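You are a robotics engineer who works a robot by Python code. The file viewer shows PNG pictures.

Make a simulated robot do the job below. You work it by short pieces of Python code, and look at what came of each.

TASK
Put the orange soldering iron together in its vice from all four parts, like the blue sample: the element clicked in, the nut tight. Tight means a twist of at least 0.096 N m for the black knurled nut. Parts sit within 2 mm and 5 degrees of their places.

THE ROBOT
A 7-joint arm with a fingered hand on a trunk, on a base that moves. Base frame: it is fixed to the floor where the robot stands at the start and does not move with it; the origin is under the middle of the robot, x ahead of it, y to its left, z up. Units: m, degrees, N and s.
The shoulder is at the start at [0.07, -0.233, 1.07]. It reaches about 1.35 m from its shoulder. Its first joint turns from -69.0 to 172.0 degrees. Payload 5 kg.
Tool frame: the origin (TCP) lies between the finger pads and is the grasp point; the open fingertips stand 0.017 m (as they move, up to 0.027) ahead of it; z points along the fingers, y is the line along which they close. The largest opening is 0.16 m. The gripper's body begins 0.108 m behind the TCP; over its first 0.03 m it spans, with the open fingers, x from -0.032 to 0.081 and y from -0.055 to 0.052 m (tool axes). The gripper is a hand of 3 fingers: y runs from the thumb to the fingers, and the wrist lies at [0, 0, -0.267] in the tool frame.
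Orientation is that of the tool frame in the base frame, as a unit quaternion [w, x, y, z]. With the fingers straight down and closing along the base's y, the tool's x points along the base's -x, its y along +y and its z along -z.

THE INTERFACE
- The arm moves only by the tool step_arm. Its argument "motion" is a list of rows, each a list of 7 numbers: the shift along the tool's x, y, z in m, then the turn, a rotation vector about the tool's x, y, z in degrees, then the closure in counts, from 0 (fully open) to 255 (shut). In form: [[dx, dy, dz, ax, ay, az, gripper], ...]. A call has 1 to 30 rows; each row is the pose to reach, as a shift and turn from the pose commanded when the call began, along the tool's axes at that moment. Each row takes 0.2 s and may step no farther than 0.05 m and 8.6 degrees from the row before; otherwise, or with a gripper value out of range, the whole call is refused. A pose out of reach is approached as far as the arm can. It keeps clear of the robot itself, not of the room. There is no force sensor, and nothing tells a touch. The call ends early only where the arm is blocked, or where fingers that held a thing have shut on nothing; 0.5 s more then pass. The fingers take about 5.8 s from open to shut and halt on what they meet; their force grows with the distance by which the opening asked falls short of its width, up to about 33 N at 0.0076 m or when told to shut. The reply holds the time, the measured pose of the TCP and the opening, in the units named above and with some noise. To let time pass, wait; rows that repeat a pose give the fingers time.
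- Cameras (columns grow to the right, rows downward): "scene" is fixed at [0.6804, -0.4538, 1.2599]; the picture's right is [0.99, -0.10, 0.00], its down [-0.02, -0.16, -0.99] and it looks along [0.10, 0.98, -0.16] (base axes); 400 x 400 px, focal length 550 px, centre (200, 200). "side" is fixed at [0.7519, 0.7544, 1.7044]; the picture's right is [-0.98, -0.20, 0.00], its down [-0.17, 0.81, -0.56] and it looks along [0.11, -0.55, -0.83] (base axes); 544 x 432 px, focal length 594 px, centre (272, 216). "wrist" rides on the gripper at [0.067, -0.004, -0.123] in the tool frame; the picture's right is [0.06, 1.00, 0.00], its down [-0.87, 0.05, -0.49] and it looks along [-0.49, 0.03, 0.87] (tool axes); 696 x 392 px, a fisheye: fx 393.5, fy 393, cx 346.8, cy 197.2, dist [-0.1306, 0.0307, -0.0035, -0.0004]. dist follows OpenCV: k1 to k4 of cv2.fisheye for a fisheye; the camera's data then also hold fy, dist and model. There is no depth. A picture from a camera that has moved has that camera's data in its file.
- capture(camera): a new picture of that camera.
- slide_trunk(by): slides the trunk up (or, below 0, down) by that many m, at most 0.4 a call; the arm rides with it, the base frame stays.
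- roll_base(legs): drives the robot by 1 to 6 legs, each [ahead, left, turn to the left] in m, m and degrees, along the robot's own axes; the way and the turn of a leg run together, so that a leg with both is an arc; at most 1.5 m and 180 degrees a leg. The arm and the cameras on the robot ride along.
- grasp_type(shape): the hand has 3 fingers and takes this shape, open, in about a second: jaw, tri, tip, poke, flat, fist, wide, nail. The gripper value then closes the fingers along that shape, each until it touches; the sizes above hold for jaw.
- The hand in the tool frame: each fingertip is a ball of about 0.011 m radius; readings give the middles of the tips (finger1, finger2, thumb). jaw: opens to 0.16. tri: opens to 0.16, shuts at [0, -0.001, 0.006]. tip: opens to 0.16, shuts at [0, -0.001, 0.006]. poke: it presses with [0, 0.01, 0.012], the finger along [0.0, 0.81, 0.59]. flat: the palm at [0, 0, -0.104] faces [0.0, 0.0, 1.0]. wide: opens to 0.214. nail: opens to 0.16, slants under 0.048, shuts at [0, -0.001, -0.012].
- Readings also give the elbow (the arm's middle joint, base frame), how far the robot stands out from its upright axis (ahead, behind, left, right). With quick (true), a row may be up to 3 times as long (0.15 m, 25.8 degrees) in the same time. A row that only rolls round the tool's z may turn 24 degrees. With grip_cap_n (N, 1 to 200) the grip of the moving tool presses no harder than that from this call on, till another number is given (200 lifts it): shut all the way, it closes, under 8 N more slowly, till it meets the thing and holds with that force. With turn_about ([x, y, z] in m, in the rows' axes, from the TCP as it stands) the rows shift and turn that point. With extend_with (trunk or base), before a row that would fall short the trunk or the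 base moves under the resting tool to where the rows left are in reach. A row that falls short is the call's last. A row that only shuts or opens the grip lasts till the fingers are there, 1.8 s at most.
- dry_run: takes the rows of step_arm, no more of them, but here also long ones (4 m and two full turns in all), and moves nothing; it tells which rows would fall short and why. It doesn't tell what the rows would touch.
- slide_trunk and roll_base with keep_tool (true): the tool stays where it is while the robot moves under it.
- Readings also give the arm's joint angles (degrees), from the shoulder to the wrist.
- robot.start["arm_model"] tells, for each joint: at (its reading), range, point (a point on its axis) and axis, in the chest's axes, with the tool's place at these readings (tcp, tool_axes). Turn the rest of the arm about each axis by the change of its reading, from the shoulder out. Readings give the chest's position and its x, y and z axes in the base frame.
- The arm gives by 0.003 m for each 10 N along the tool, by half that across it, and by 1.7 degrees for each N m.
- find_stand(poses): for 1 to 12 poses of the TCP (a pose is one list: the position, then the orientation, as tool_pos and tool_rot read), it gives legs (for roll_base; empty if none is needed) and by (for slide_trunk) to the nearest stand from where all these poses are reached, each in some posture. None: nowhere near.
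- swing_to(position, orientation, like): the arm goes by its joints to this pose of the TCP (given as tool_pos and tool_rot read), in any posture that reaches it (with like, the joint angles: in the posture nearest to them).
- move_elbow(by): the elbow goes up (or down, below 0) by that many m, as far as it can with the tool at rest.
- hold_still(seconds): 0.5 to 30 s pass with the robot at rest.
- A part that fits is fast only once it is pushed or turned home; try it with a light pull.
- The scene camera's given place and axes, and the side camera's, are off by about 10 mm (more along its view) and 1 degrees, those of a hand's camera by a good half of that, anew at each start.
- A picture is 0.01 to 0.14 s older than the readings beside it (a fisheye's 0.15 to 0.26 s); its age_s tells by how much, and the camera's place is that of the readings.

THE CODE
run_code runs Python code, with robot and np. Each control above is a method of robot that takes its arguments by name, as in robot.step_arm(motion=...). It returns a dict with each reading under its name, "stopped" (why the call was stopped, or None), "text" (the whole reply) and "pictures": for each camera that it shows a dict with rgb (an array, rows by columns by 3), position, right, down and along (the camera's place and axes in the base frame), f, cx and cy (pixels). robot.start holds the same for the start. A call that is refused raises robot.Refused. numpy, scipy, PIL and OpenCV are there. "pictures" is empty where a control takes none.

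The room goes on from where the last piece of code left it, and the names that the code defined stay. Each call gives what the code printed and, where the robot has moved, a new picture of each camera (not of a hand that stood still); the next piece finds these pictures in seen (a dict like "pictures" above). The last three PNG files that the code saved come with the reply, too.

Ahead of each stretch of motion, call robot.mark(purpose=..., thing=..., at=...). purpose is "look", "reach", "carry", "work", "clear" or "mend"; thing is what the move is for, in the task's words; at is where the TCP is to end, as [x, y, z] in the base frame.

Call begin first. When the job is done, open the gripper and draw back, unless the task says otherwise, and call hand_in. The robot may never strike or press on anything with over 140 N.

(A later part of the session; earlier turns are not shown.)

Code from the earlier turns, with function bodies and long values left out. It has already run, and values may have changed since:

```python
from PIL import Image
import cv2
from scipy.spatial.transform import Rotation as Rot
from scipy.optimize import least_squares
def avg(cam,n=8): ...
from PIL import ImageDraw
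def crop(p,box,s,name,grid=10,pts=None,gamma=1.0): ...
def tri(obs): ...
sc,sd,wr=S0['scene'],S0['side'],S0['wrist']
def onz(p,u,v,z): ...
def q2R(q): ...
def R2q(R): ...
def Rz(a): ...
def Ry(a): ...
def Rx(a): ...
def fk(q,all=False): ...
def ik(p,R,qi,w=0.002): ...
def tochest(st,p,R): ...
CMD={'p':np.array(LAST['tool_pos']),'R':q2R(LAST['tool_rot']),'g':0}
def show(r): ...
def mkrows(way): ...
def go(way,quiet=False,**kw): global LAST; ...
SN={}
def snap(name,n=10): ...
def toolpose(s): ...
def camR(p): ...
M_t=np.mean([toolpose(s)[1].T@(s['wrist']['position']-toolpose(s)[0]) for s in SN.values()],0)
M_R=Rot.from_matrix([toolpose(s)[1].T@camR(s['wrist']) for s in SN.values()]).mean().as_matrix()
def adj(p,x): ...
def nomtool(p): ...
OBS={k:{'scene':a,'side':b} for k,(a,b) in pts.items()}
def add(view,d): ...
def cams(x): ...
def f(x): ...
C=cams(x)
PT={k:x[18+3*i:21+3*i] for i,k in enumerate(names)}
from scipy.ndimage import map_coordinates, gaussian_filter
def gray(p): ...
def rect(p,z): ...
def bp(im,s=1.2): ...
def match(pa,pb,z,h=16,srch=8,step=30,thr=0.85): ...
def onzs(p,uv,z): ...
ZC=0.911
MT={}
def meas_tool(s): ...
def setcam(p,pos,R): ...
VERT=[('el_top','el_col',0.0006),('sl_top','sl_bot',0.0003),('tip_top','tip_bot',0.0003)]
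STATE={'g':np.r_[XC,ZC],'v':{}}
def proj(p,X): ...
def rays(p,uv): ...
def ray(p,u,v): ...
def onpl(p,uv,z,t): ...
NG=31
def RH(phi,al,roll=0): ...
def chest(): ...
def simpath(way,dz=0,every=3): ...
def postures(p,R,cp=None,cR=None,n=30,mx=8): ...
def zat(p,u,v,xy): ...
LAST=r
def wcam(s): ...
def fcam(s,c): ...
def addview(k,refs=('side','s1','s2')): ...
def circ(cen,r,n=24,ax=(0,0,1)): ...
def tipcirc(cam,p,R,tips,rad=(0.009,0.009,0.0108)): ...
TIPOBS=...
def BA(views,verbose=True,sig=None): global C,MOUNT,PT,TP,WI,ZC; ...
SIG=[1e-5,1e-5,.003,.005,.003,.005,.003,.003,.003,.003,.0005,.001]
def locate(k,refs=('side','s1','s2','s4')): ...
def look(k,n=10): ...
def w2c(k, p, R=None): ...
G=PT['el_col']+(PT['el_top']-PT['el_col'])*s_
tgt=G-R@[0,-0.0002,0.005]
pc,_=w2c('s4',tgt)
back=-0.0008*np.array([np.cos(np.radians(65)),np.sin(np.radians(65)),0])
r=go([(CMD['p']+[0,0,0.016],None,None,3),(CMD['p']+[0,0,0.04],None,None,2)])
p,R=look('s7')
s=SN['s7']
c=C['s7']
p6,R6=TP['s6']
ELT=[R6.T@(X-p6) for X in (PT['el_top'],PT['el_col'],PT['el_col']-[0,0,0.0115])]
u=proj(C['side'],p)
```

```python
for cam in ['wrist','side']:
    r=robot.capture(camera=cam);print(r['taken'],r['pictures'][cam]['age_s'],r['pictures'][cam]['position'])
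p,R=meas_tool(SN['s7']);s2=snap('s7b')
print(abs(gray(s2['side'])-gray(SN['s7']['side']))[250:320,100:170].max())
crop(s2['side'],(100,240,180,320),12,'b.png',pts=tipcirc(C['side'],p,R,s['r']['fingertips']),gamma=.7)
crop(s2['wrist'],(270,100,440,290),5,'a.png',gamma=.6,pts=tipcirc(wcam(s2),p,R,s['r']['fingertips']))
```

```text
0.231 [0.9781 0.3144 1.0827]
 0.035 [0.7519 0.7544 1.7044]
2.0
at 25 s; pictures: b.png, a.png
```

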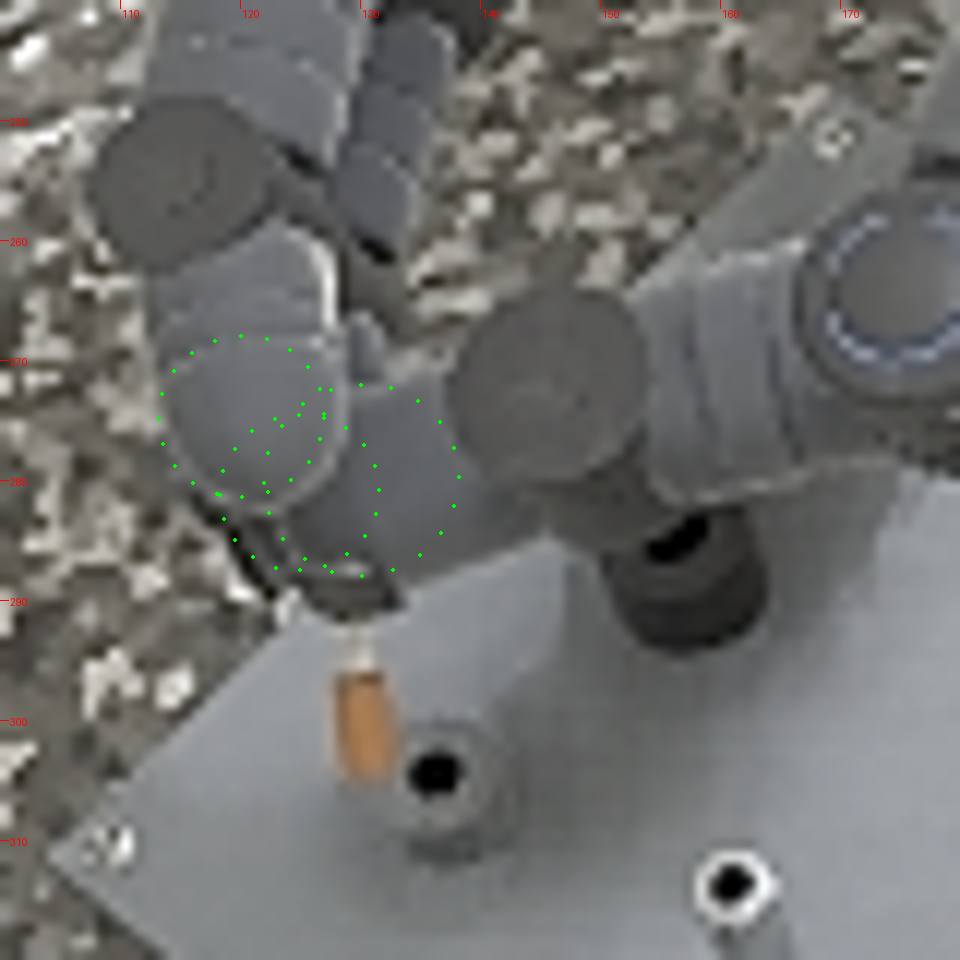

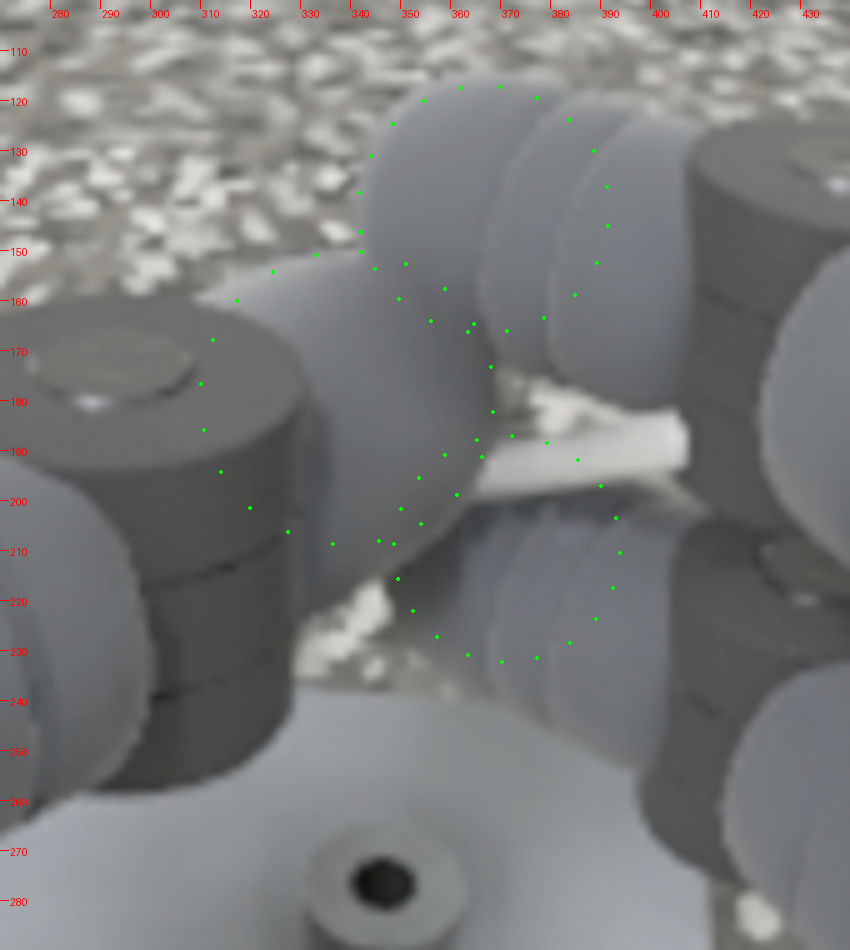

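```python
p,R=meas_tool(SN['s7']);p=p+np.array([-0.0008,0.0003,0]);cw=wcam(SN['s7']);pm,Rm=meas_tool(SN['s7'])
TC=setcam(wr,MOUNT[0],MOUNT[1]);TC.update(WI)
def dirv(a,b): 
    d=np.array([a,b,1.]);return d/np.linalg.norm(d)
def f(x):
    T=x[:3];d=dirv(*x[3:5])
    return np.r_[proj(TC,T)-[405,188.3],proj(TC,T+d*x[5])-[370,194],(proj(C['side'],p+R@(T+d*0.0515))-[130,296.8])*1.5,(proj(C['side'],p+R@(T+d*0.063))-[130.6,304.3])*1.5]
so=least_squares(f,[0,0.015,-0.015,-0.3,-0.5,0.02],x_scale='jac');x=so.x;print(x,so.fun)
T=x[:3];d=dirv(*x[3:5]);print('top',T*1000,'dir',d,'end',(T+d*0.063)*1000,'world dir',R@d,'dist',np.linalg.norm(T-MOUNT[0]))
for t in LAST['fingertips']:
    v=np.array(t)-T;print('along',v@d*1000,'perp',(v-d*(v@d))*1000,np.linalg.norm(v-d*(v@d))*1000)
print(np.linalg.norm(PT['el_top']-C['s5']['position'])*10/392, np.linalg.norm(PT['el_col']-C['s5']['position'])*15.6/392)
```

```text
[ 0.0078  0.0159 -0.0168 -0.759  -0.7237  0.0197] [-0.0159 -0.0178  0.0047  0.0285 -0.1726 -0.4745  0.1406  0.4549]
top [  7.7868  15.944  -16.76  ] dir [-0.5238 -0.4994  0.6901] end [-25.2119 -15.5204  26.7151] world dir [-0.2183  0.7219 -0.6567] dist 0.12565543052239145
along 17.117578513678925 perp [15.7792 -3.4949  9.4475] 18.72036371054351
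along 31.402083688826078 perp [-6.0387  7.8393  1.09  ] 9.955341862081315
along 27.20375376992597 perp [ 6.6622 -7.5575 -0.4128] 10.083231202678224
0.0034393337850751786 0.006683638037007733
at 25 s; pictures: none, as the robot has not moved
```

```python
r=robot.hold_still(seconds=0.8);LAST=r;show(r)
p,R=look('s8');s=SN['s8']
crop(s['side'],(100,240,180,320),12,'b.png',pts=[proj(C['side'],p+R@(T+d*l)) for l in (0,0.0515,0.063)],gamma=.7)
crop(s['wrist'],(270,100,440,290),5,'a.png',gamma=.6,pts=[proj(TC,T+d*l) for l in (0,0.01,0.02)])
```

```text
t 26.2 stop None pos [1.027, 0.4077, 0.9902] err mm [0.7 0.7 0.7] roterr [-0.01  0.14  0.31] w 0.0
  tips [[0.0146, 0.0039, 0.0045], [-0.0147, 0.0071, 0.0057], [0.0003, -0.0055, 0.0033]] q [54.0, 41.7, -98.2, 115.0, 21.0, -21.7, 144.0] elbow [0.9138, -0.3239, 1.1864] chest [0.3587, 0.1248, 1.4493]
s8 n 623 med px 0.036 tool [1.0257 0.4091 0.9895] vis-read mm [-1.02  0.16 -1.3 ] [-0.21  0.18 -0.21] vis-cmd [-0.56  2.07  0.04] [-0.26  0.36  0.07]
at 26 s; pictures: scene, wrist, side, b.png, a.png
```

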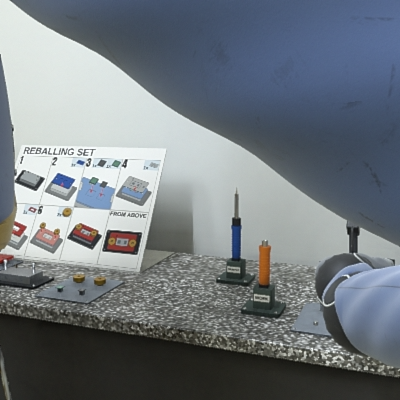

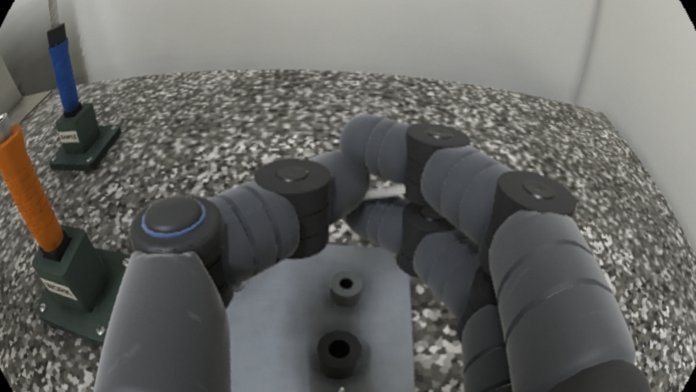

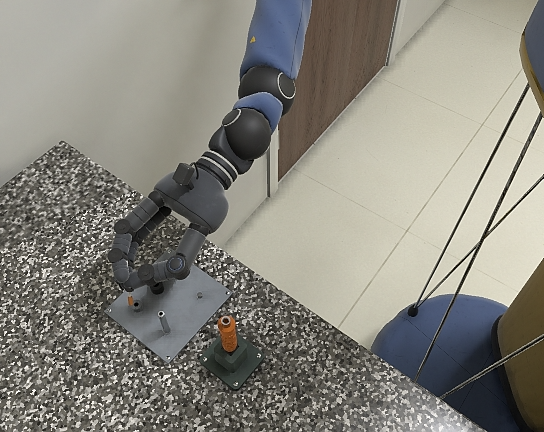

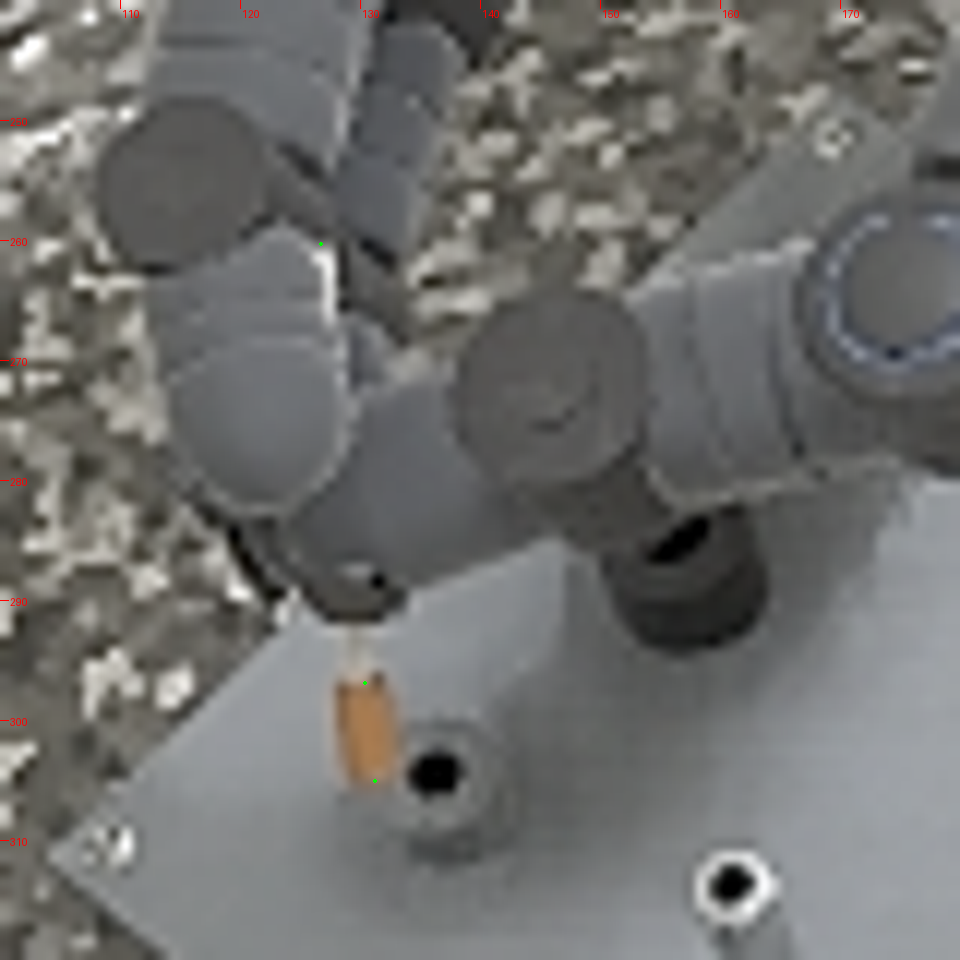

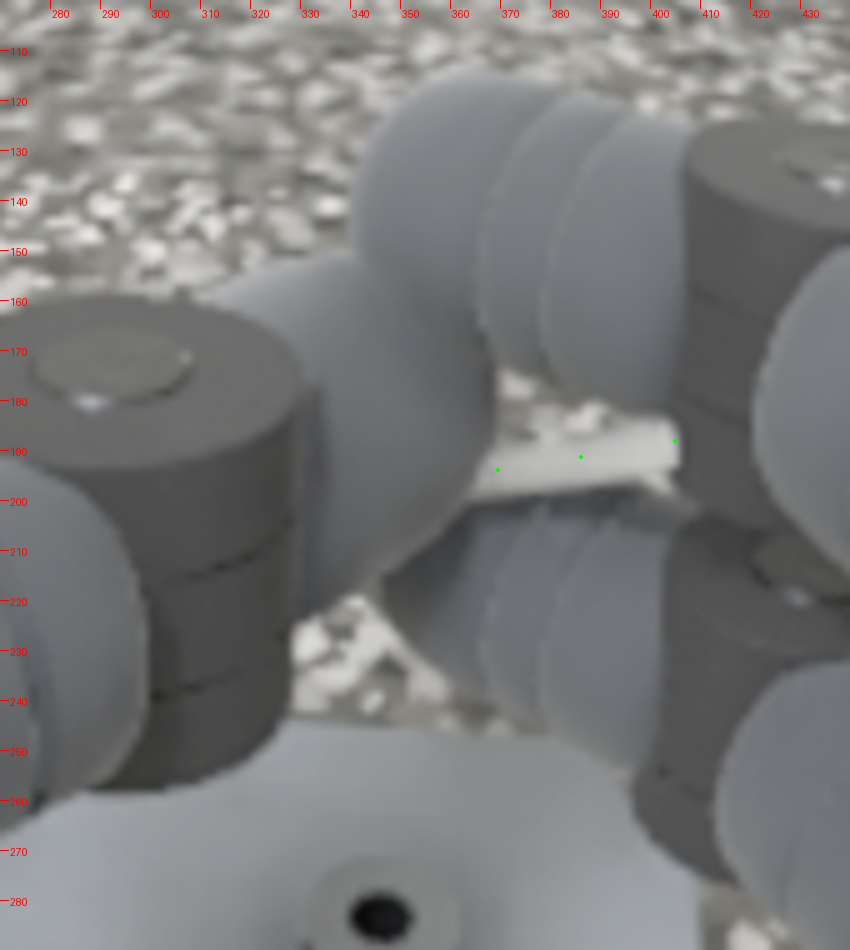

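```python
def Rdown(d,az):
    d=d/np.linalg.norm(d);w=np.array([0,0,1.])-d*d[2];w/=np.linalg.norm(w)
    W=np.array([np.cos(np.radians(az)),np.sin(np.radians(az)),0]);D=np.array([0,0,-1.])
    return np.c_[D,W,np.cross(D,W)]@np.c_[d,w,np.cross(d,w)].T
def handballs(tips):
    B=[]
    for t,rr,sg in zip(tips,(0.0095,0.0095,0.011),(1,1,-1)):
        t=np.array(t);ch=[t,t+[0,sg*0.015,-0.022],t+[0,sg*0.04,-0.052],np.array([t[0],sg*0.035,-0.11])]
        for a,b in zip(ch[:-1],ch[1:]):
            for u in np.linspace(0,1,6): B.append((a+(b-a)*u,rr+0.001*(a is not t)))
    for z in (-0.14,-0.18,-0.22,-0.267): B.append((np.array([0,0,z]),0.048))
    B.append((np.array([0.075,0,-0.135]),0.02))
    return B
def clear(cam,X,p,R,tips):
    v=cam['position']-X;v/=np.linalg.norm(v);m=1
    for b,rr in handballs(tips):
        e=p+R@b-X
        if e@v>0: m=min(m,np.linalg.norm(e-v*(e@v))-rr)
    return round(m*1000,1)
H=PT['handle'];END=T+d*0.063
for az in [43,80,110,125,140,155,170]:
    Rr=Rdown(d,az);pp=H+[0,0,0.005]-Rr@END
    print(az,[clear(C[c],H+[0,0,h],pp,Rr,LAST['fingertips']) for c in('side','scene') for h in(0,0.005,0.016)],round(np.degrees(Rot.from_matrix(Rr@CMD['R'].T).magnitude())))
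for az in [125,140]:
    Rr=Rdown(d,az);pp=H+[0,0,0.015]-Rr@END
    simpath([(CMD['p']+[0,0,0.06],None,None,3),(pp,Rr,None,18)])
```

```text
43 [np.float64(-2.4), np.float64(-4.3), np.float64(-7.7), np.float64(25.6), np.float64(21.0), np.float64(10.9)] 49
80 [np.float64(-2.7), np.float64(-4.2), np.float64(-5.3), np.float64(27.2), np.float64(22.5), np.float64(12.5)] 61
110 [np.float64(6.3), np.float64(5.2), np.float64(2.9), np.float64(26.3), np.float64(21.8), np.float64(12.1)] 81
125 [np.float64(6.4), np.float64(4.7), np.float64(1.4), np.float64(26.6), np.float64(21.9), np.float64(11.6)] 93
140 [np.float64(4.2), np.float64(2.6), np.float64(-0.5), np.float64(25.8), np.float64(21.1), np.float64(10.7)] 106
155 [np.float64(2.0), np.float64(0.3), np.float64(-2.6), np.float64(25.3), np.float64(20.5), np.float64(10.0)] 119
170 [np.float64(-0.1), np.float64(-1.9), np.float64(-4.9), np.float64(25.1), np.float64(20.3), np.float64(9.7)] 132
2 [ 57.  43. -97. 119.  18. -26. 147.] 0.0 elbow [ 0.92 -0.33  1.21] j5 [0.91 0.08 1.1 ] wrist [0.92 0.17 1.1 ]
5 [ 63.  44. -99. 119.   9. -17. 143.] 0.0 elbow [ 0.94 -0.34  1.25] j5 [0.94 0.07 1.13] wrist [0.94 0.16 1.12]
8 [  69.   44. -101.  118.    0.   -8.  139.] 0.0 elbow [ 0.96 -0.33  1.29] j5 [0.96 0.08 1.17] wrist [0.96 0.17 1.14]
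11 [  75.   42. -103.  117.   -8.   -1.  133.] 0.0 elbow [ 0.98 -0.31  1.33] j5 [0.99 0.1  1.21] wrist [0.97 0.19 1.17]
14 [  82.   38. -105.  116.  -16.    5.  128.] 0.0 elbow [ 1.01 -0.27  1.37] j5 [1.   0.14 1.25] wrist [0.99 0.22 1.2 ]
17 [  88.   33. -107.  115.  -23.   10.  122.] 0.0 elbow [ 1.03 -0.22  1.42] j5 [1.   0.18 1.3 ] wrist [0.99 0.26 1.24]
20 [  94.   27. -109.  113.  -30.   15.  116.] 0.0 elbow [ 1.04 -0.16  1.47] j5 [0.99 0.24 1.34] wrist [0.98 0.3  1.27]
2 [ 57.  43. -97. 119.  18. -26. 147.] 0.0 elbow [ 0.92 -0.33  1.21] j5 [0.91 0.08 1.1 ] wrist [0.92 0.17 1.1 ]
5 [ 63.  44. -99. 118.   9. -13. 143.] 0.0 elbow [ 0.94 -0.34  1.25] j5 [0.95 0.07 1.13] wrist [0.95 0.16 1.12]
8 [  70.   44. -102.  116.    0.   -1.  137.] 0.0 elbow [ 0.96 -0.33  1.29] j5 [0.98 0.08 1.16] wrist [0.98 0.17 1.14]
11 [  77.   41. -104.  114.   -8.    9.  130.] 0.0 elbow [ 0.99 -0.3   1.34] j5 [1.01 0.11 1.2 ] wrist [1.   0.19 1.16]
14 [  84.   36. -107.  111.  -16.   17.  122.] 0.0 elbow [ 1.01 -0.25  1.38] j5 [1.03 0.15 1.25] wrist [1.02 0.23 1.2 ]
17 [  91.   30. -111.  109.  -23.   24.  114.] 0.0 elbow [ 1.03 -0.19  1.44] j5 [1.04 0.21 1.3 ] wrist [1.03 0.28 1.23]
20 [  97.   22. -114.  107.  -30.   29.  105.] 0.0 elbow [ 1.04 -0.12  1.5 ] j5 [1.02 0.28 1.34] wrist [1.02 0.33 1.27]
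at 26 s; pictures: none, as the robot has not moved
```

```python
def slerp(Ra,Rb,s): return Ra@Rot.from_rotvec(Rot.from_matrix(Ra.T@Rb).as_rotvec()*s).as_matrix()
def bez(ctrl,R1,g1,n,rs=(0,1),gs=(0,1)):
    from math import comb
    P=[CMD['p']]+[np.array(c,float) for c in ctrl];m=len(P)-1;way=[]
    R1=CMD['R'] if R1 is None else R1;g1=CMD['g'] if g1 is None else g1
    for i in range(1,n+1):
        t=i/n;s=0.3*t+0.7*(3*t*t-2*t**3)
        pp=sum(comb(m,k)*s**k*(1-s)**(m-k)*P[k] for k in range(m+1))
        a=np.clip((t-rs[0])/(rs[1]-rs[0]),0,1);a=0.5*a+0.5*(3*a*a-2*a**3);b=np.clip((t-gs[0])/(gs[1]-gs[0]),0,1)
        way.append((pp,slerp(CMD['R'],R1,a),CMD['g']+(g1-CMD['g'])*b,1))
    return way
DW=[(None,None,None,2)]
Rr=Rdown(d,118);pp=H+[0,0,0.014]-Rr@END
pc,Rc=w2c('s8',pp,Rr)
robot.mark(purpose='carry',thing='element',at=pp.tolist())
r=go(bez([CMD['p']+[0,0,0.11],pc+[0.01,0,0.035],pc],Rc,None,18,rs=(0.05,0.95))+DW)
p,R=look('s9');s=SN['s9']
def views(k,X,pts=(),n=(30,30,60),wr_=True):
    s=SN[k]
    for c,nm,h in zip(('scene','side','wrist'),'abc',n):
        cam=C[k] if c=='wrist' else C[c];u=proj(cam,X)
        crop(s[c],(u[0]-h,u[1]-h,u[0]+h,u[1]+h),int(480/h),nm+'.png',pts=[proj(cam,q) for q in pts],gamma=.8,grid=5 if h<35 else 10)
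views('s9',H+[0,0,0.02],[H]+[p+R@(T+d*l) for l in (0,0.0515,0.063)])
```

```text
t 30.2 stop None pos [0.8674, 0.4593, 1.0857] err mm [-0.1  0.9 -0. ] roterr [-0.05  0.1   0.4 ] w 0.0
  tips [[0.0153, 0.0033, 0.003], [-0.0147, 0.0071, 0.0057], [0.0003, -0.0068, 0.0026]] q [92.1, 28.5, -107.8, 116.9, -29.7, 7.1, 120.5] elbow [1.0327, -0.1745, 1.4587] chest [0.3582, 0.1262, 1.4526]
s9 n 295 med px 0.052 tool [0.8648 0.4606 1.0847] vis-read mm [-2.22  0.66 -1.22] [-0.03 -0.03 -0.23] vis-cmd [-2.69  2.17 -1.05] [-0.03  0.14  0.16]
at 30 s; pictures: scene, wrist, side, a.png, b.png, c.png
```

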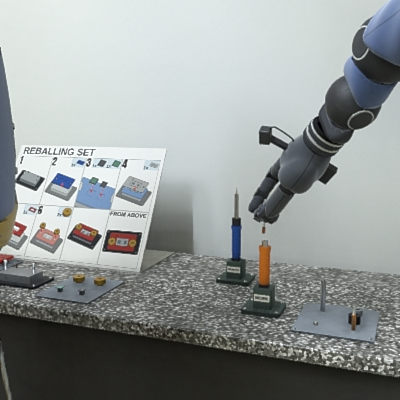

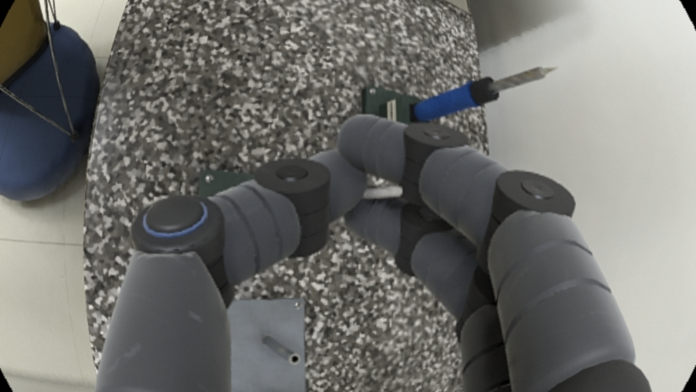

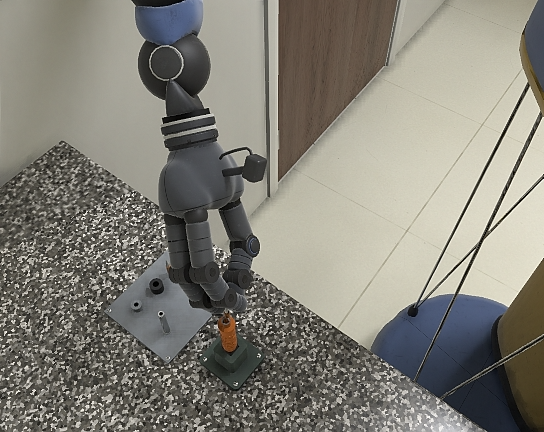

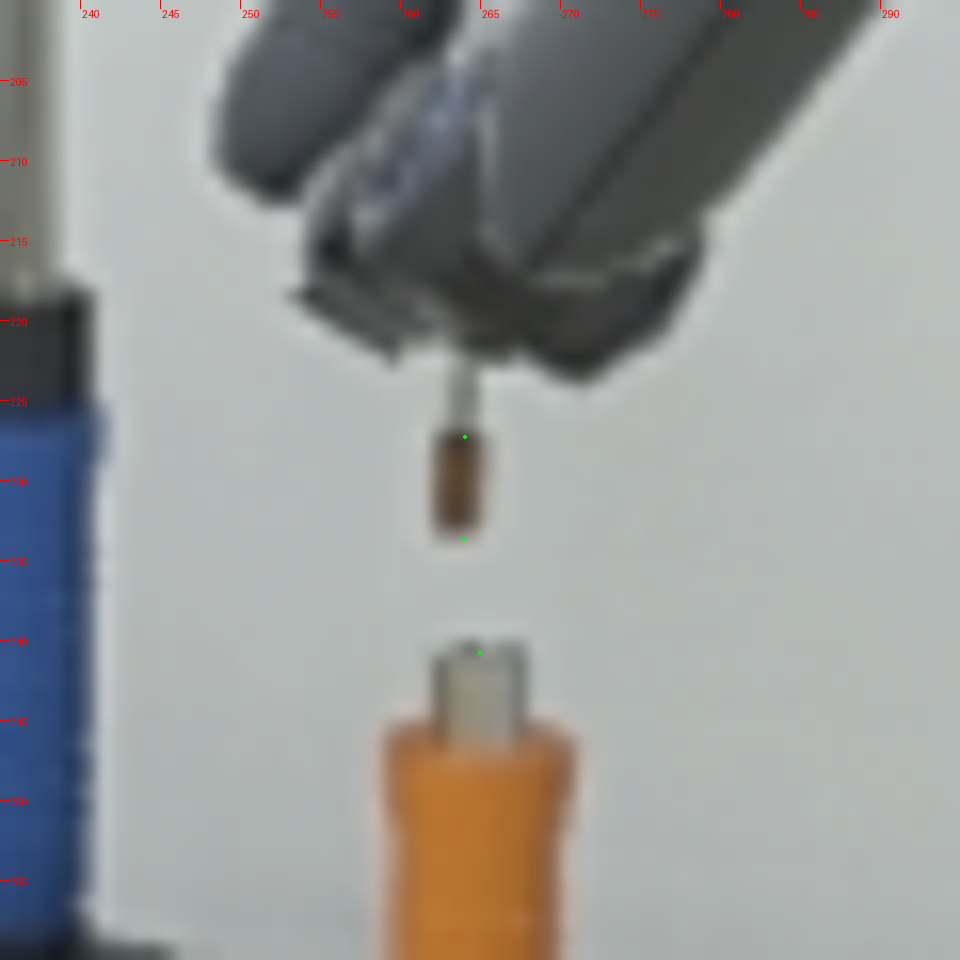

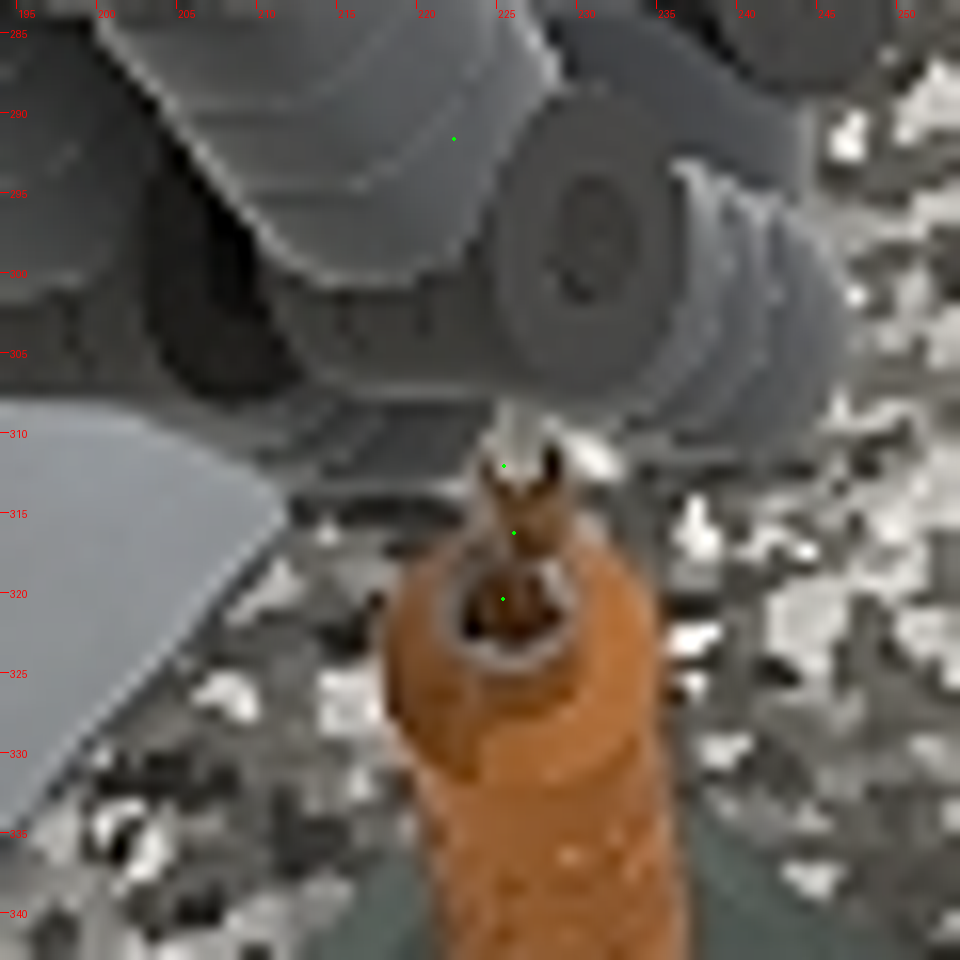

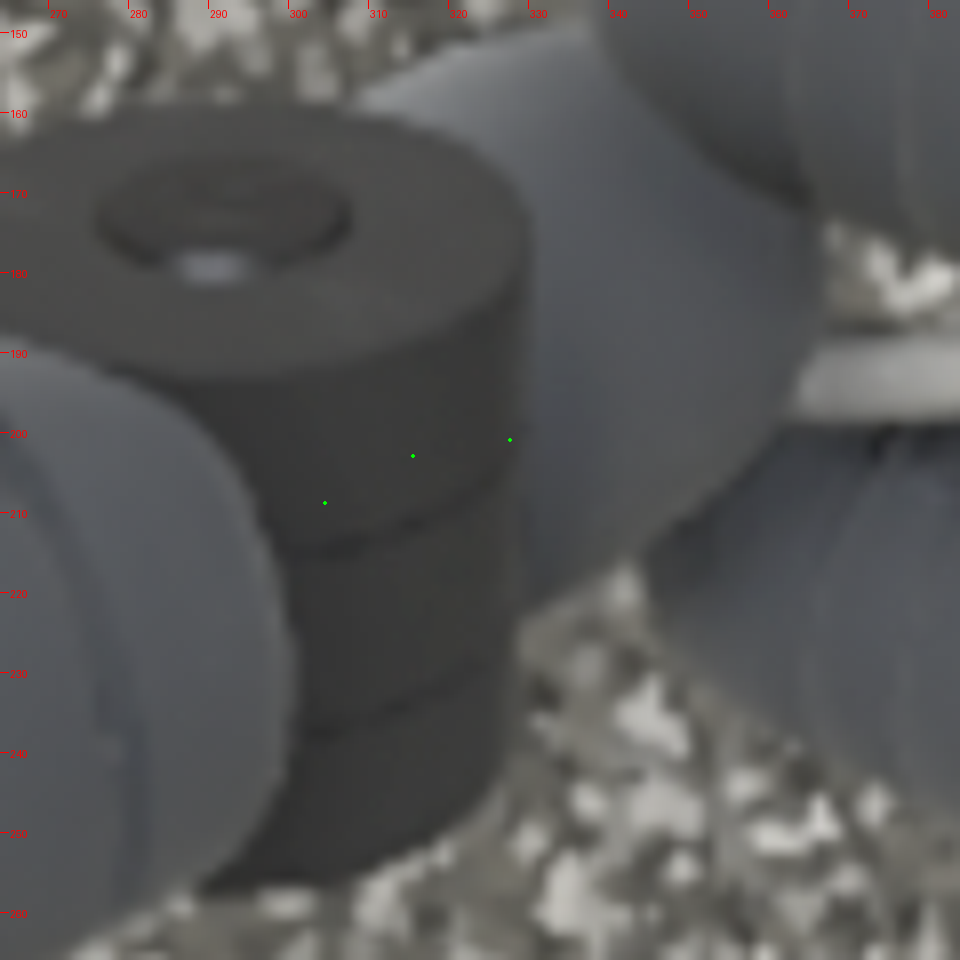

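```python
PRV={'s0':[.005,.005,.001,.003,.003,.008],'s1':[.003,.003,.001,.003,.003,.008],'s2':[.002]*3+[.004]*3,'s4':[.004]*3+[.02]*3}
def BA(views,verbose=True,sig=None):
    global C,PT,ZC,TP,MOUNT,WI,TC
    sig=SIG
    nv=len(views);nm=[k for k in OBS if k in PT];MTP={k:meas_tool(SN[k]) for k in views}
    def unpack(x):
        C={'scene':adj(sc,x[0:6]),'side':adj(sd,x[6:12])};TP={}
        C['scene'].update(f=sc['f']*(1+x[21]),k1=x[22]);C['side'].update(f=sd['f']*(1+x[23]),k1=x[24])
        WI=dict(f=wr['f']*(1+x[25]),fy=wr['fy']*(1+x[25]+x[29]),cx=wr['cx']+400*x[26],cy=wr['cy']+400*x[27],dist=wr['dist']+[x[28],x[30],0,0])
        mt=M_t+M_R@x[12:15];mR=M_R@Rot.from_rotvec(x[15:18]).as_matrix()
        for i,k in enumerate(views):
            e=x[NG+6*i:NG+6+6*i];p,R=MTP[k];p=p+e[:3];R=Rot.from_rotvec(e[3:]).as_matrix()@R;TP[k]=(p,R)
            C[k]=setcam(SN[k]['wrist'],p+R@mt,R@mR);C[k].update(WI)
        o=NG+6*nv
        return C,TP,{k:x[o+3*i:o+3*i+3] for i,k in enumerate(nm)},(mt,mR),WI
    def f(x,det=False):
        C,TP,P,_,_=unpack(x);res=[x[0:3]/[.012,.012,.025],x[3:6]/0.015,x[6:9]/[.012,.012,.025],x[9:12]/0.015,x[12:15]/0.006,x[15:18]/0.009,x[19:NG]/sig];D={}
        for i,k in enumerate(views): res.append(x[NG+6*i:NG+6+6*i]/PRV.get(k,[.0007]*3+[.0025]*3))
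        for k in nm:
            for v,uv in OBS[k].items():
                if v in C: res.append((proj(C[v],P[k])-uv)/(0.8 if k[0]=='c' else 0.15 if k=='handle' else 0.35))
        for a,b,s in VERT: res.append((P[a]-P[b])[:2]/s)
        for (a,b),m in MT.items():
            if a in C and b in C and len(m):
                e=(onzs(C[a],m[:,:2],x[18])-onzs(C[b],m[:,2:],x[18]))[:,:2]
                if det: D[a,b]=(len(e),round(float(np.median(abs(e))*1000),3))
                res.append(e.ravel()/(0.0005 if b in('scene','s0') else 0.0002))
        for sn,c,i,uv in TIPOBS:
            if sn=='s4' and c=='side': continue
            p,R=TP[sn];e=proj(C[sn if c=='wrist' else c],p+R@SN[sn]['r']['fingertips'][i])-uv;res.append(e/(2 if c=='wrist' else 0.5));D[sn,c,i]=e.round(1).tolist()
        return D if det else np.concatenate(res)
    x0=np.r_[STATE['g'],np.concatenate([STATE['v'].get(k,np.zeros(6)) for k in views]),np.concatenate([PT[k] for k in nm])]
    sol=least_squares(f,x0,x_scale='jac',max_nfev=4)
    sol=least_squares(f,sol.x,x_scale='jac',loss='soft_l1',f_scale=1.5,max_nfev=15);x=sol.x
    STATE['g']=x[:NG]
    for i,k in enumerate(views): STATE['v'][k]=x[NG+6*i:NG+6+6*i]
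    C,TP,P,MOUNT,WI=unpack(x);PT.update(P);ZC=x[18];TC=setcam(wr,MOUNT[0],MOUNT[1]);TC.update(WI)
    print('cost',sol.cost,'ZC',ZC,'extra',x[19:NG],[float(round(PT[k][2],4)) for k in('c1','c2','c3','c4')])
    if verbose:
        print(x[:18].reshape(3,6));print(f(x,True))
        for k in views: print(k,(STATE['v'][k]*1000).round(1))
        for k in nm: 
            if k[0]!='c': print(k,PT[k],[(v,(proj(C[v],PT[k])-uv).round(1).tolist()) for v,uv in OBS[k].items() if v in C])
for k in ['s5','s8','s9']:
    for a in ['side','s1']: MT[a,k]=match(C[a],C[k],ZC,thr=0.88,srch=3)
add('s5',{'el_top':(358.5,132),'el_col':(350.6,232.8)})
V=['s0','s1','s2','s3','s4','s5','s8','s9'];BA(V)
crop(SN['s9']['wrist'],(340,165,420,215),12,'a.png',pts=[proj(TC,T+d*l) for l in (0,0.01,0.02)],grid=5)
crop(SN['s9']['wrist'],(400,50,570,130),7,'b.png')
np.set_printoptions(linewidth=200)
g=gray(SN['s9']['scene']);print(np.arange(258,272));
for y in range(220,248): print(y,g[y,258:272].round().astype(int))
```

```text
cost 217.18157304027204 ZC 0.9057005457572478 extra [-0.      0.     -0.0006 -0.0028  0.0019 -0.0022 -0.0038  0.0017  0.0012  0.0028  0.0004 -0.0005] [0.9083, 0.9086, 0.9094, 0.9093]
[[ 0.0045  0.003  -0.0128 -0.0023 -0.0192 -0.0008]
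 [ 0.0033  0.0032  0.0028  0.0122 -0.0105  0.0009]
 [-0.0012  0.0013 -0.0021 -0.0047 -0.0095  0.0042]]
{('side', 's1'): (91, 0.05), ('side', 's2'): (54, 0.041), ('s1', 's2'): (118, 0.053), ('side', 's0'): (33, 0.109), ('s1', 'scene'): (46, 0.2), ('side', 's3'): (55, 0.034), ('side', 's4'): (15, 0.052), ('s1', 's4'): (83, 0.073), ('s2', 's4'): (47, 0.072), ('side', 's5'): (23, 0.031), ('s1', 's5'): (107, 0.053), ('side', 's8'): (14, 0.037), ('s1', 's8'): (93, 0.047), ('side', 's9'): (25, 0.042), ('s1', 's9'): (53, 0.045), ('s2', 'wrist', 0): [3.0, 2.4], ('s2', 'wrist', 1): [0.2, 0.2], ('s2', 'wrist', 2): [-1.6, -1.2], ('s4', 'wrist', 0): [0.1, 1.5], ('s4', 'wrist', 1): [-0.0, -0.7], ('s4', 'wrist', 2): [-3.2, 1.6]}
s0 [ 0.7 -1.   0.1 -0.5  1.2 -0. ]
s1 [ 3.4  1.3 -2.9 -2.6  2.   1.5]
s2 [ 0.5 -1.1 -0.2  0.   1.4  0.9]
s3 [-0.5 -0.2  0.9 -0.4  0.4  0.3]
s4 [ 1.3 -0.2  1.  -9.9 -6.2 11.9]
s5 [ 0.2 -0.   1.9 -1.5  1.2  0.2]
s8 [ 0.2  0.  -0.6 -2.2  0.9 -1.5]
s9 [-0.2  0.4 -0.5 -0.   0.4 -0.2]
el_top [1.0291 0.4135 0.9715] [('scene', [0.2, 0.7]), ('side', [0.1, -0.0]), ('s0', [0.7, 0.6]), ('s1', [-0.2, 0.5]), ('s2', [-0.1, -0.0]), ('s4', [0.1, -0.1]), ('s5', [-0.2, 0.1])]
el_col [1.0291 0.4137 0.9208] [('scene', [0.1, -0.0]), ('side', [-0.2, -0.3]), ('s0', [0.3, 0.9]), ('s1', [0.2, 0.6]), ('s2', [-0.2, 1.0]), ('s4', [-0.3, 0.6]), ('s5', [-0.2, 0.2])]
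sl_top [0.9751 0.4402 0.9654] [('scene', [-0.0, -0.1]), ('side', [-0.0, 0.4]), ('s1', [0.0, 0.1]), ('s2', [-0.2, 0.1])]
sl_bot [0.9753 0.4404 0.9093] [('scene', [0.0, -0.1]), ('side', [0.6, -0.0]), ('s0', [0.0, 0.2]), ('s4', [-0.0, 0.1])]
tip_top [0.9986 0.3506 0.952 ] [('scene', [0.3, -0.0]), ('side', [-0.2, -0.1]), ('s2', [0.3, -0.2])]
tip_bot [0.9985 0.3506 0.9098] [('scene', [0.3, -0.1]), ('side', [0.0, 0.1]), ('s0', [-0.0, 0.0]), ('s1', [0.0, -0.0]), ('s2', [-0.1, 0.0])]
nut_top [1.0098 0.378  0.925 ] [('scene', [0.1, 0.3]), ('side', [0.2, 0.1]), ('s0', [0.2, 0.7]), ('s1', [0.2, 0.5]), ('s2', [-0.1, 0.0]), ('s4', [-0.2, 0.2])]
peg [0.9443 0.3774 0.9148] [('scene', [0.3, -0.3]), ('side', [-0.2, 0.5]), ('s1', [-0.3, -0.4])]
handle [0.874  0.4618 1.0336] [('scene', [-0.1, 0.4]), ('side', [-0.4, -0.0]), ('s1', [0.2, 0.4]), ('s2', [0.0, -0.4])]
[258 259 260 261 262 263 264 265 266 267 268 269 270 271]
220 [61 64 66 70 86 69 49 42 36 34 35 38 42 43]
221 [ 74  63 106 116 129  84  45  38  41  49  32  36  39  39]
222 [159 110 162 179 179 136  92  86  85 113  76  41  30  30]
223 [175 171 176 175 167 125 114 180 182 182 160 106  71  63]
224 [171 174 172 172 165 112 107 176 177 175 177 178 164 151]
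225 [170 171 172 174 164 112 114 174 173 170 171 175 173 171]
226 [170 171 173 177 148 102 115 174 176 170 169 170 169 169]
227 [170 172 176 177  93  44  62 136 172 171 170 169 169 167]
228 [170 172 175 168  84  48  61 131 175 171 170 170 169 168]
229 [171 172 175 168  84  51  65 133 173 172 169 169 167 167]
230 [170 172 176 166  79  50  70 144 174 171 169 169 168 167]
231 [170 172 176 167  76  47  71 148 174 171 169 169 167 168]
232 [171 172 176 167  85  53  80 153 174 171 170 169 168 166]
233 [170 172 175 175 130 114 135 172 172 170 168 169 168 166]
234 [170 172 171 175 174 174 173 174 171 169 168 168 166 166]
235 [170 172 171 171 172 172 171 170 169 169 168 169 167 167]
236 [170 173 171 171 169 169 170 169 169 170 169 169 167 167]
237 [168 171 170 170 170 169 169 168 169 169 169 169 166 166]
238 [168 169 169 169 170 172 173 172 172 172 169 168 167 166]
239 [167 169 170 169 173 173 172 176 173 171 171 169 168 166]
240 [168 168 170 162 152 126 100 137 121 124 170 170 166 166]
241 [167 168 169 158 101 113 116 117 115 104 160 170 166 165]
242 [166 167 169 159  91 114 125 126 125 105 160 170 167 166]
243 [166 169 172 159  91 109 119 122 121 104 162 171 167 165]
244 [168 168 170 149  89 109 119 122 121 105 160 171 169 167]
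245 [166 135 111 102  80 110 118 120 122  96 110 129 158 168]
246 [158 106  92  94  86 110 116 119 120  98  97  98 113 158]
247 [158 104  93  99 103 114 110 110 107  99  95  87  97 159]
at 30 s; pictures: a.png, b.png
```

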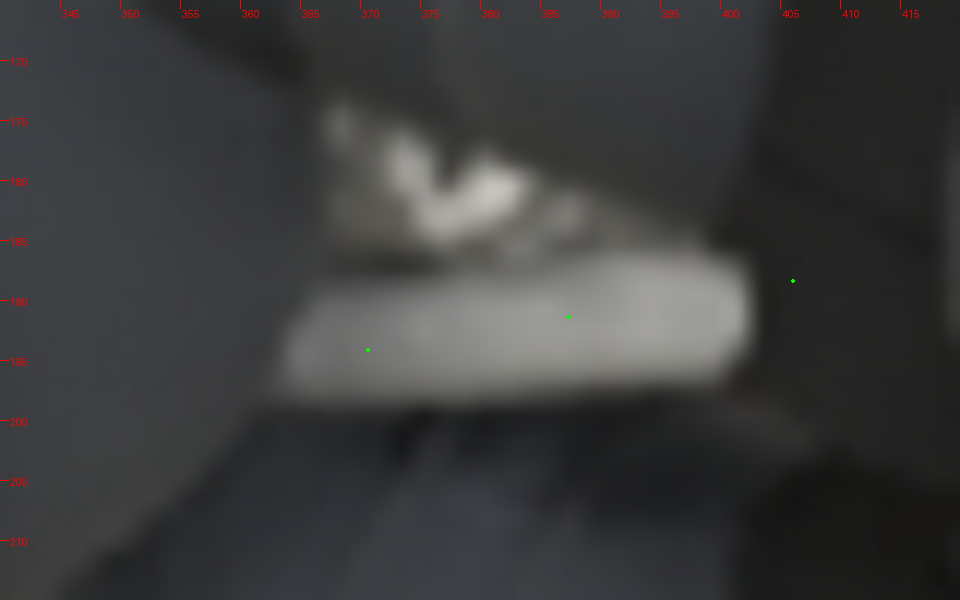

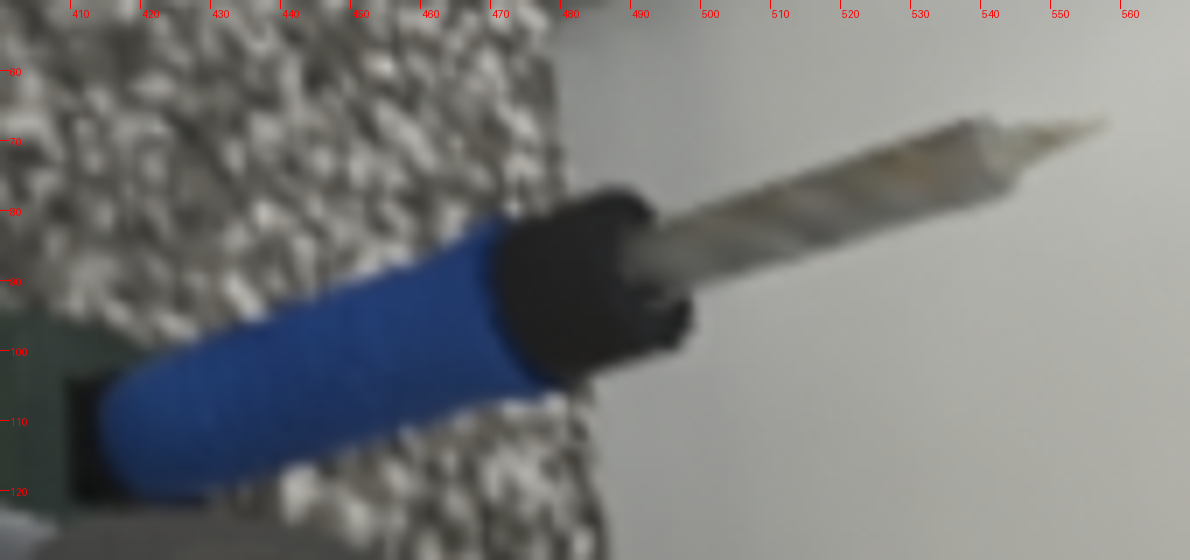

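```python
def outline(cam,A,B,r,n=40):
    A=np.array(A);B=np.array(B);ax=(B-A)/np.linalg.norm(B-A)
    P=np.r_[proj(cam,circ(A,r,n,ax)),proj(cam,circ(B,r,n,ax))].astype(np.float32)
    h=cv2.convexHull(P)[:,0];return np.r_[h,h[:1]]
def ring(cam,A,r,ax=(0,0,1)):
    h=proj(cam,circ(A,r,40,ax));return np.r_[h,h[:1]]
def panel(img,u,h,lines,size=480,gamma=0.8,interp=Image.BICUBIC):
    a=img['flt'] if isinstance(img,dict) else img
    x0,y0=int(round(u[0]-h)),int(round(u[1]-h));sc_=size/(2*h)
    a=(255*(np.clip(a,0,255)/255.)**gamma).astype(np.uint8)
    im=Image.fromarray(a).convert('RGB').crop((x0,y0,x0+2*h,y0+2*h)).resize((size,size),interp);dr=ImageDraw.Draw(im)
    for L in lines: dr.line([((q[0]-x0)*sc_,(q[1]-y0)*sc_) for q in L],fill=(0,255,0),width=1)
    st=2 if h<=12 else 5 if h<=30 else 10
    for x in range(x0,x0+2*h):
        if x%st==0: dr.line([(x-x0)*sc_,0,(x-x0)*sc_,6],fill=(255,0,0));dr.text(((x-x0)*sc_+1,6),str(x),fill=(255,0,0))
    for y in range(y0,y0+2*h):
        if y%st==0: dr.line([0,(y-y0)*sc_,6,(y-y0)*sc_],fill=(255,0,0));dr.text((8,(y-y0)*sc_-4),str(y),fill=(255,0,0))
    return im
def sheet(ims,name,cols=3):
    w,h=ims[0].size;rows=(len(ims)+cols-1)//cols;S=Image.new('RGB',(w*cols,h*rows))
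    for i,m in enumerate(ims): S.paste(m,((i%cols)*w,(i//cols)*h))
    S.save(name)
# ring centre of the handle by radial symmetry
def ringfit(img,cam,X,rs,ax=(0,0,1),ang=None):
    g=gray(img);t=np.linspace(0,2*np.pi,48,endpoint=False)
    base=np.array([proj(cam,circ(X,r,48,ax)) for r in rs]);c0=proj(cam,X)
    if ang is not None:
        a=np.degrees(np.arctan2(*(base[-1]-c0).T[::-1]));base=base[:,((a-ang[0])%360)<((ang[1]-ang[0])%360)]
    def f(e):
        v=map_coordinates(g,[base[...,1]+e[1]-.5,base[...,0]+e[0]-.5],order=3);dv=np.diff(v,axis=0)
        return (dv-dv.mean(1,keepdims=True)).ravel()
    so=least_squares(f,[0.01,0.01],diff_step=None,jac=lambda e:np.c_[(f(e+[.05,0])-f(e-[.05,0]))/.1,(f(e+[0,.05])-f(e-[0,.05]))/.1]);e=so.x
    return c0+e,map_coordinates(g,[base[...,1]+e[1]-.5,base[...,0]+e[0]-.5],order=3).mean(1)
H=PT['handle'];rs=np.arange(0.0015,0.0049,0.00025)
for v,img in [('side',SN['s0']['side']),('side',SN['s8']['side']),('s1',SN['s1']['wrist']),('s2',SN['s2']['wrist']),('s3',SN['s3']['wrist'])]:
    u,prof=ringfit(img,C[v],H,rs);print(v,u,u-proj(C[v],H),prof.round());OBS['handle'][v]=tuple(u)
p,R=TP['s9'];img=SN['s9']['side'];ch=(img['flt'][...,0]-img['flt'][...,2])*3
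u=proj(C['side'],H+[0,0,0.012])
sheet([panel(img,u,10,[]),panel(img,u,10,[],interp=Image.NEAREST),panel(ch,u,10,[],gamma=1),panel(SN['s8']['side'],u,10,[ring(C['side'],H,0.0035),ring(C['side'],H,0.0056)])],'a.png',2)
```

```text
side [225.923  320.9189] [0.3818 0.5502] [ 26.  24.  21.  20.  22.  30.  44.  63.  87. 112. 136. 156. 170. 175.]
side [225.8028 320.7953] [0.2617 0.4267] [ 27.  25.  22.  21.  23.  29.  40.  56.  76.  99. 122. 143. 160. 169.]
s1 [426.638  103.1604] [ 0.2612 -0.2143] [ 48.  49.  52.  57.  63.  70.  79.  88.  97. 106. 113. 120. 124. 126.]
s2 [582.1501  31.4121] [-0.0987  0.4387] [ 30.  30.  29.  29.  33.  40.  54.  72.  92. 112. 128. 141. 148. 150.]
s3 [580.6306  31.4504] [-0.0832  0.6462] [ 30.  30.  29.  30.  34.  42.  56.  74.  95. 114. 129. 140. 146. 147.]
at 30 s; pictures: a.png
```

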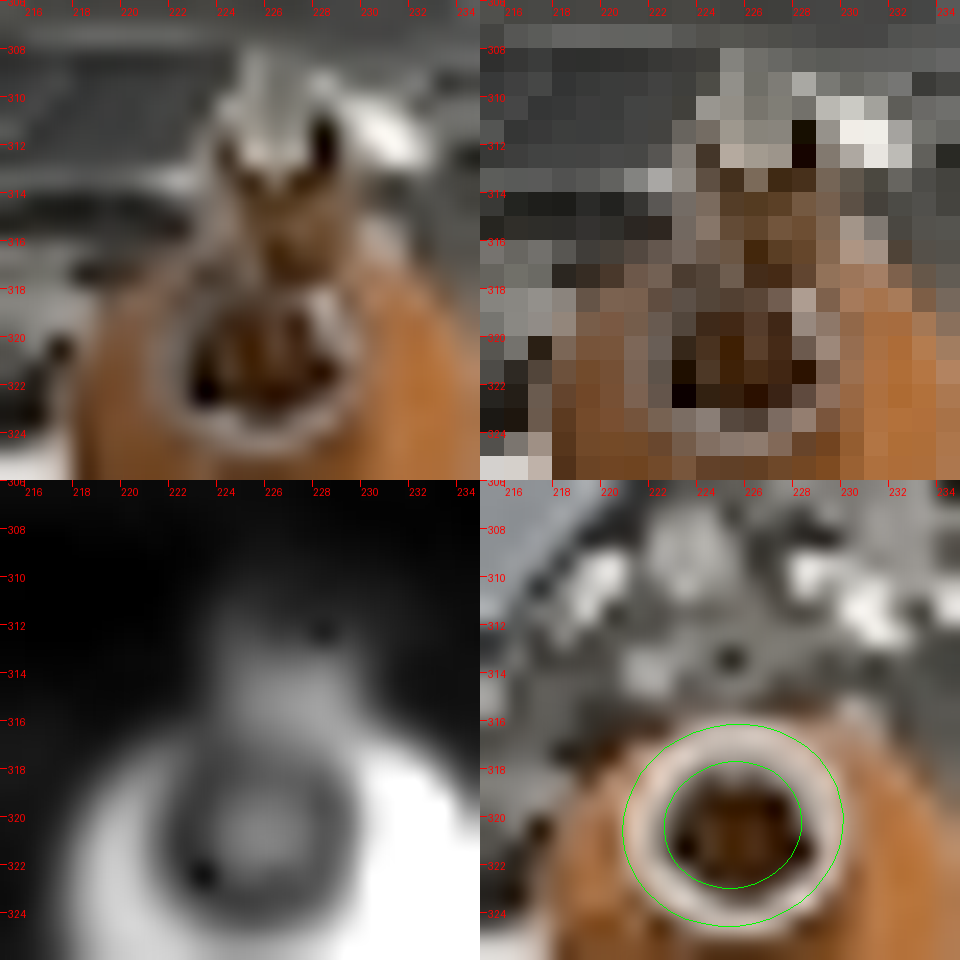

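```python
HS={'scene':(265.03,240.6),'side':(225.85,320.85)}
H2,e=tri([(C[c],*HS[c]) for c in HS]);print(H2,e,(H2-H)*1000)
OFF={c:np.array(HS[c])-proj(C[c],H2) for c in HS}
def pj(c,X): return proj(C[c],X)+OFF[c]
LR,LP=0.0507,0.011
def fitrod(k,w_top,w_ax,sc_col,sc_end,sd_col,sd_end):
    p,R=TP[k]
    def f(x):
        Ee=x[:3];a=dirv(*x[3:5]);col=Ee+a*LP;top=Ee+a*(LP+LR)
        res=[(proj(C[k],top)-w_top)/1.5,(proj(C[k],top-a*x[5])-w_ax)/1.5]
        for c,X,o,sg in [('scene',col,sc_col,.12),('scene',Ee,sc_end,.12),('side',col,sd_col,.2),('side',Ee,sd_end,.3)]:
            if o is not None: res.append((pj(c,X)-o)/sg)
        return np.concatenate(res)
    so=least_squares(f,np.r_[H2+[0,0,0.01],0,0,0.02],x_scale='jac');x=so.x
    print('end-H mm',(x[:3]-H2)*1000,'tilt',np.degrees(x[3:5]),'res',so.fun.round(1),'sd',np.sqrt(np.diag(np.linalg.inv(so.jac.T@so.jac)))[:3]*1000)
    return x[:3],dirv(*x[3:5])
Ee,a=fitrod('s9',(399.8,191.4),(370,193.8),(263.87,227.1),(263.6,233.2),(226.5,311.7),(227.2,315.85))
p,R=TP['s9'];dn=-R.T@a;Tn=R.T@(Ee+a*(LR+LP)-p);print(Tn*1000,dn)
for t in LAST['fingertips']:
    v=np.array(t)-Tn;print('along',v@dn*1000,'perp',(v-dn*(v@dn))*1000,np.linalg.norm(v-dn*(v@dn))*1000)
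```

```text
[0.8739 0.4623 1.0337] [array([-0.2,  0.1]), array([-0.3, -0.1])] [-0.1374  0.4979  0.1253]
end-H mm [-2.7777 -0.5344 13.514 ] tilt [ 1.1205 -1.8032] res [ 0.1 -0.2  0.   0.4  0.4 -0.1  0.5 -0.1  0.6 -0.   0.6  0.6] sd [0.1432 0.237  0.1436]
[  7.5497  13.7595 -18.3399] [-0.5014 -0.4878  0.7146]
along 16.464648619470992 perp [16.0064 -2.4287  9.5744] 18.808868629200944
along 31.583994113301816 perp [-6.412   8.7459  1.4702] 10.943759442484424
along 28.626897612699313 perp [ 7.1052 -6.5965  0.4833] 9.707234472472337
at 30 s; pictures: none, as the robot has not moved
```

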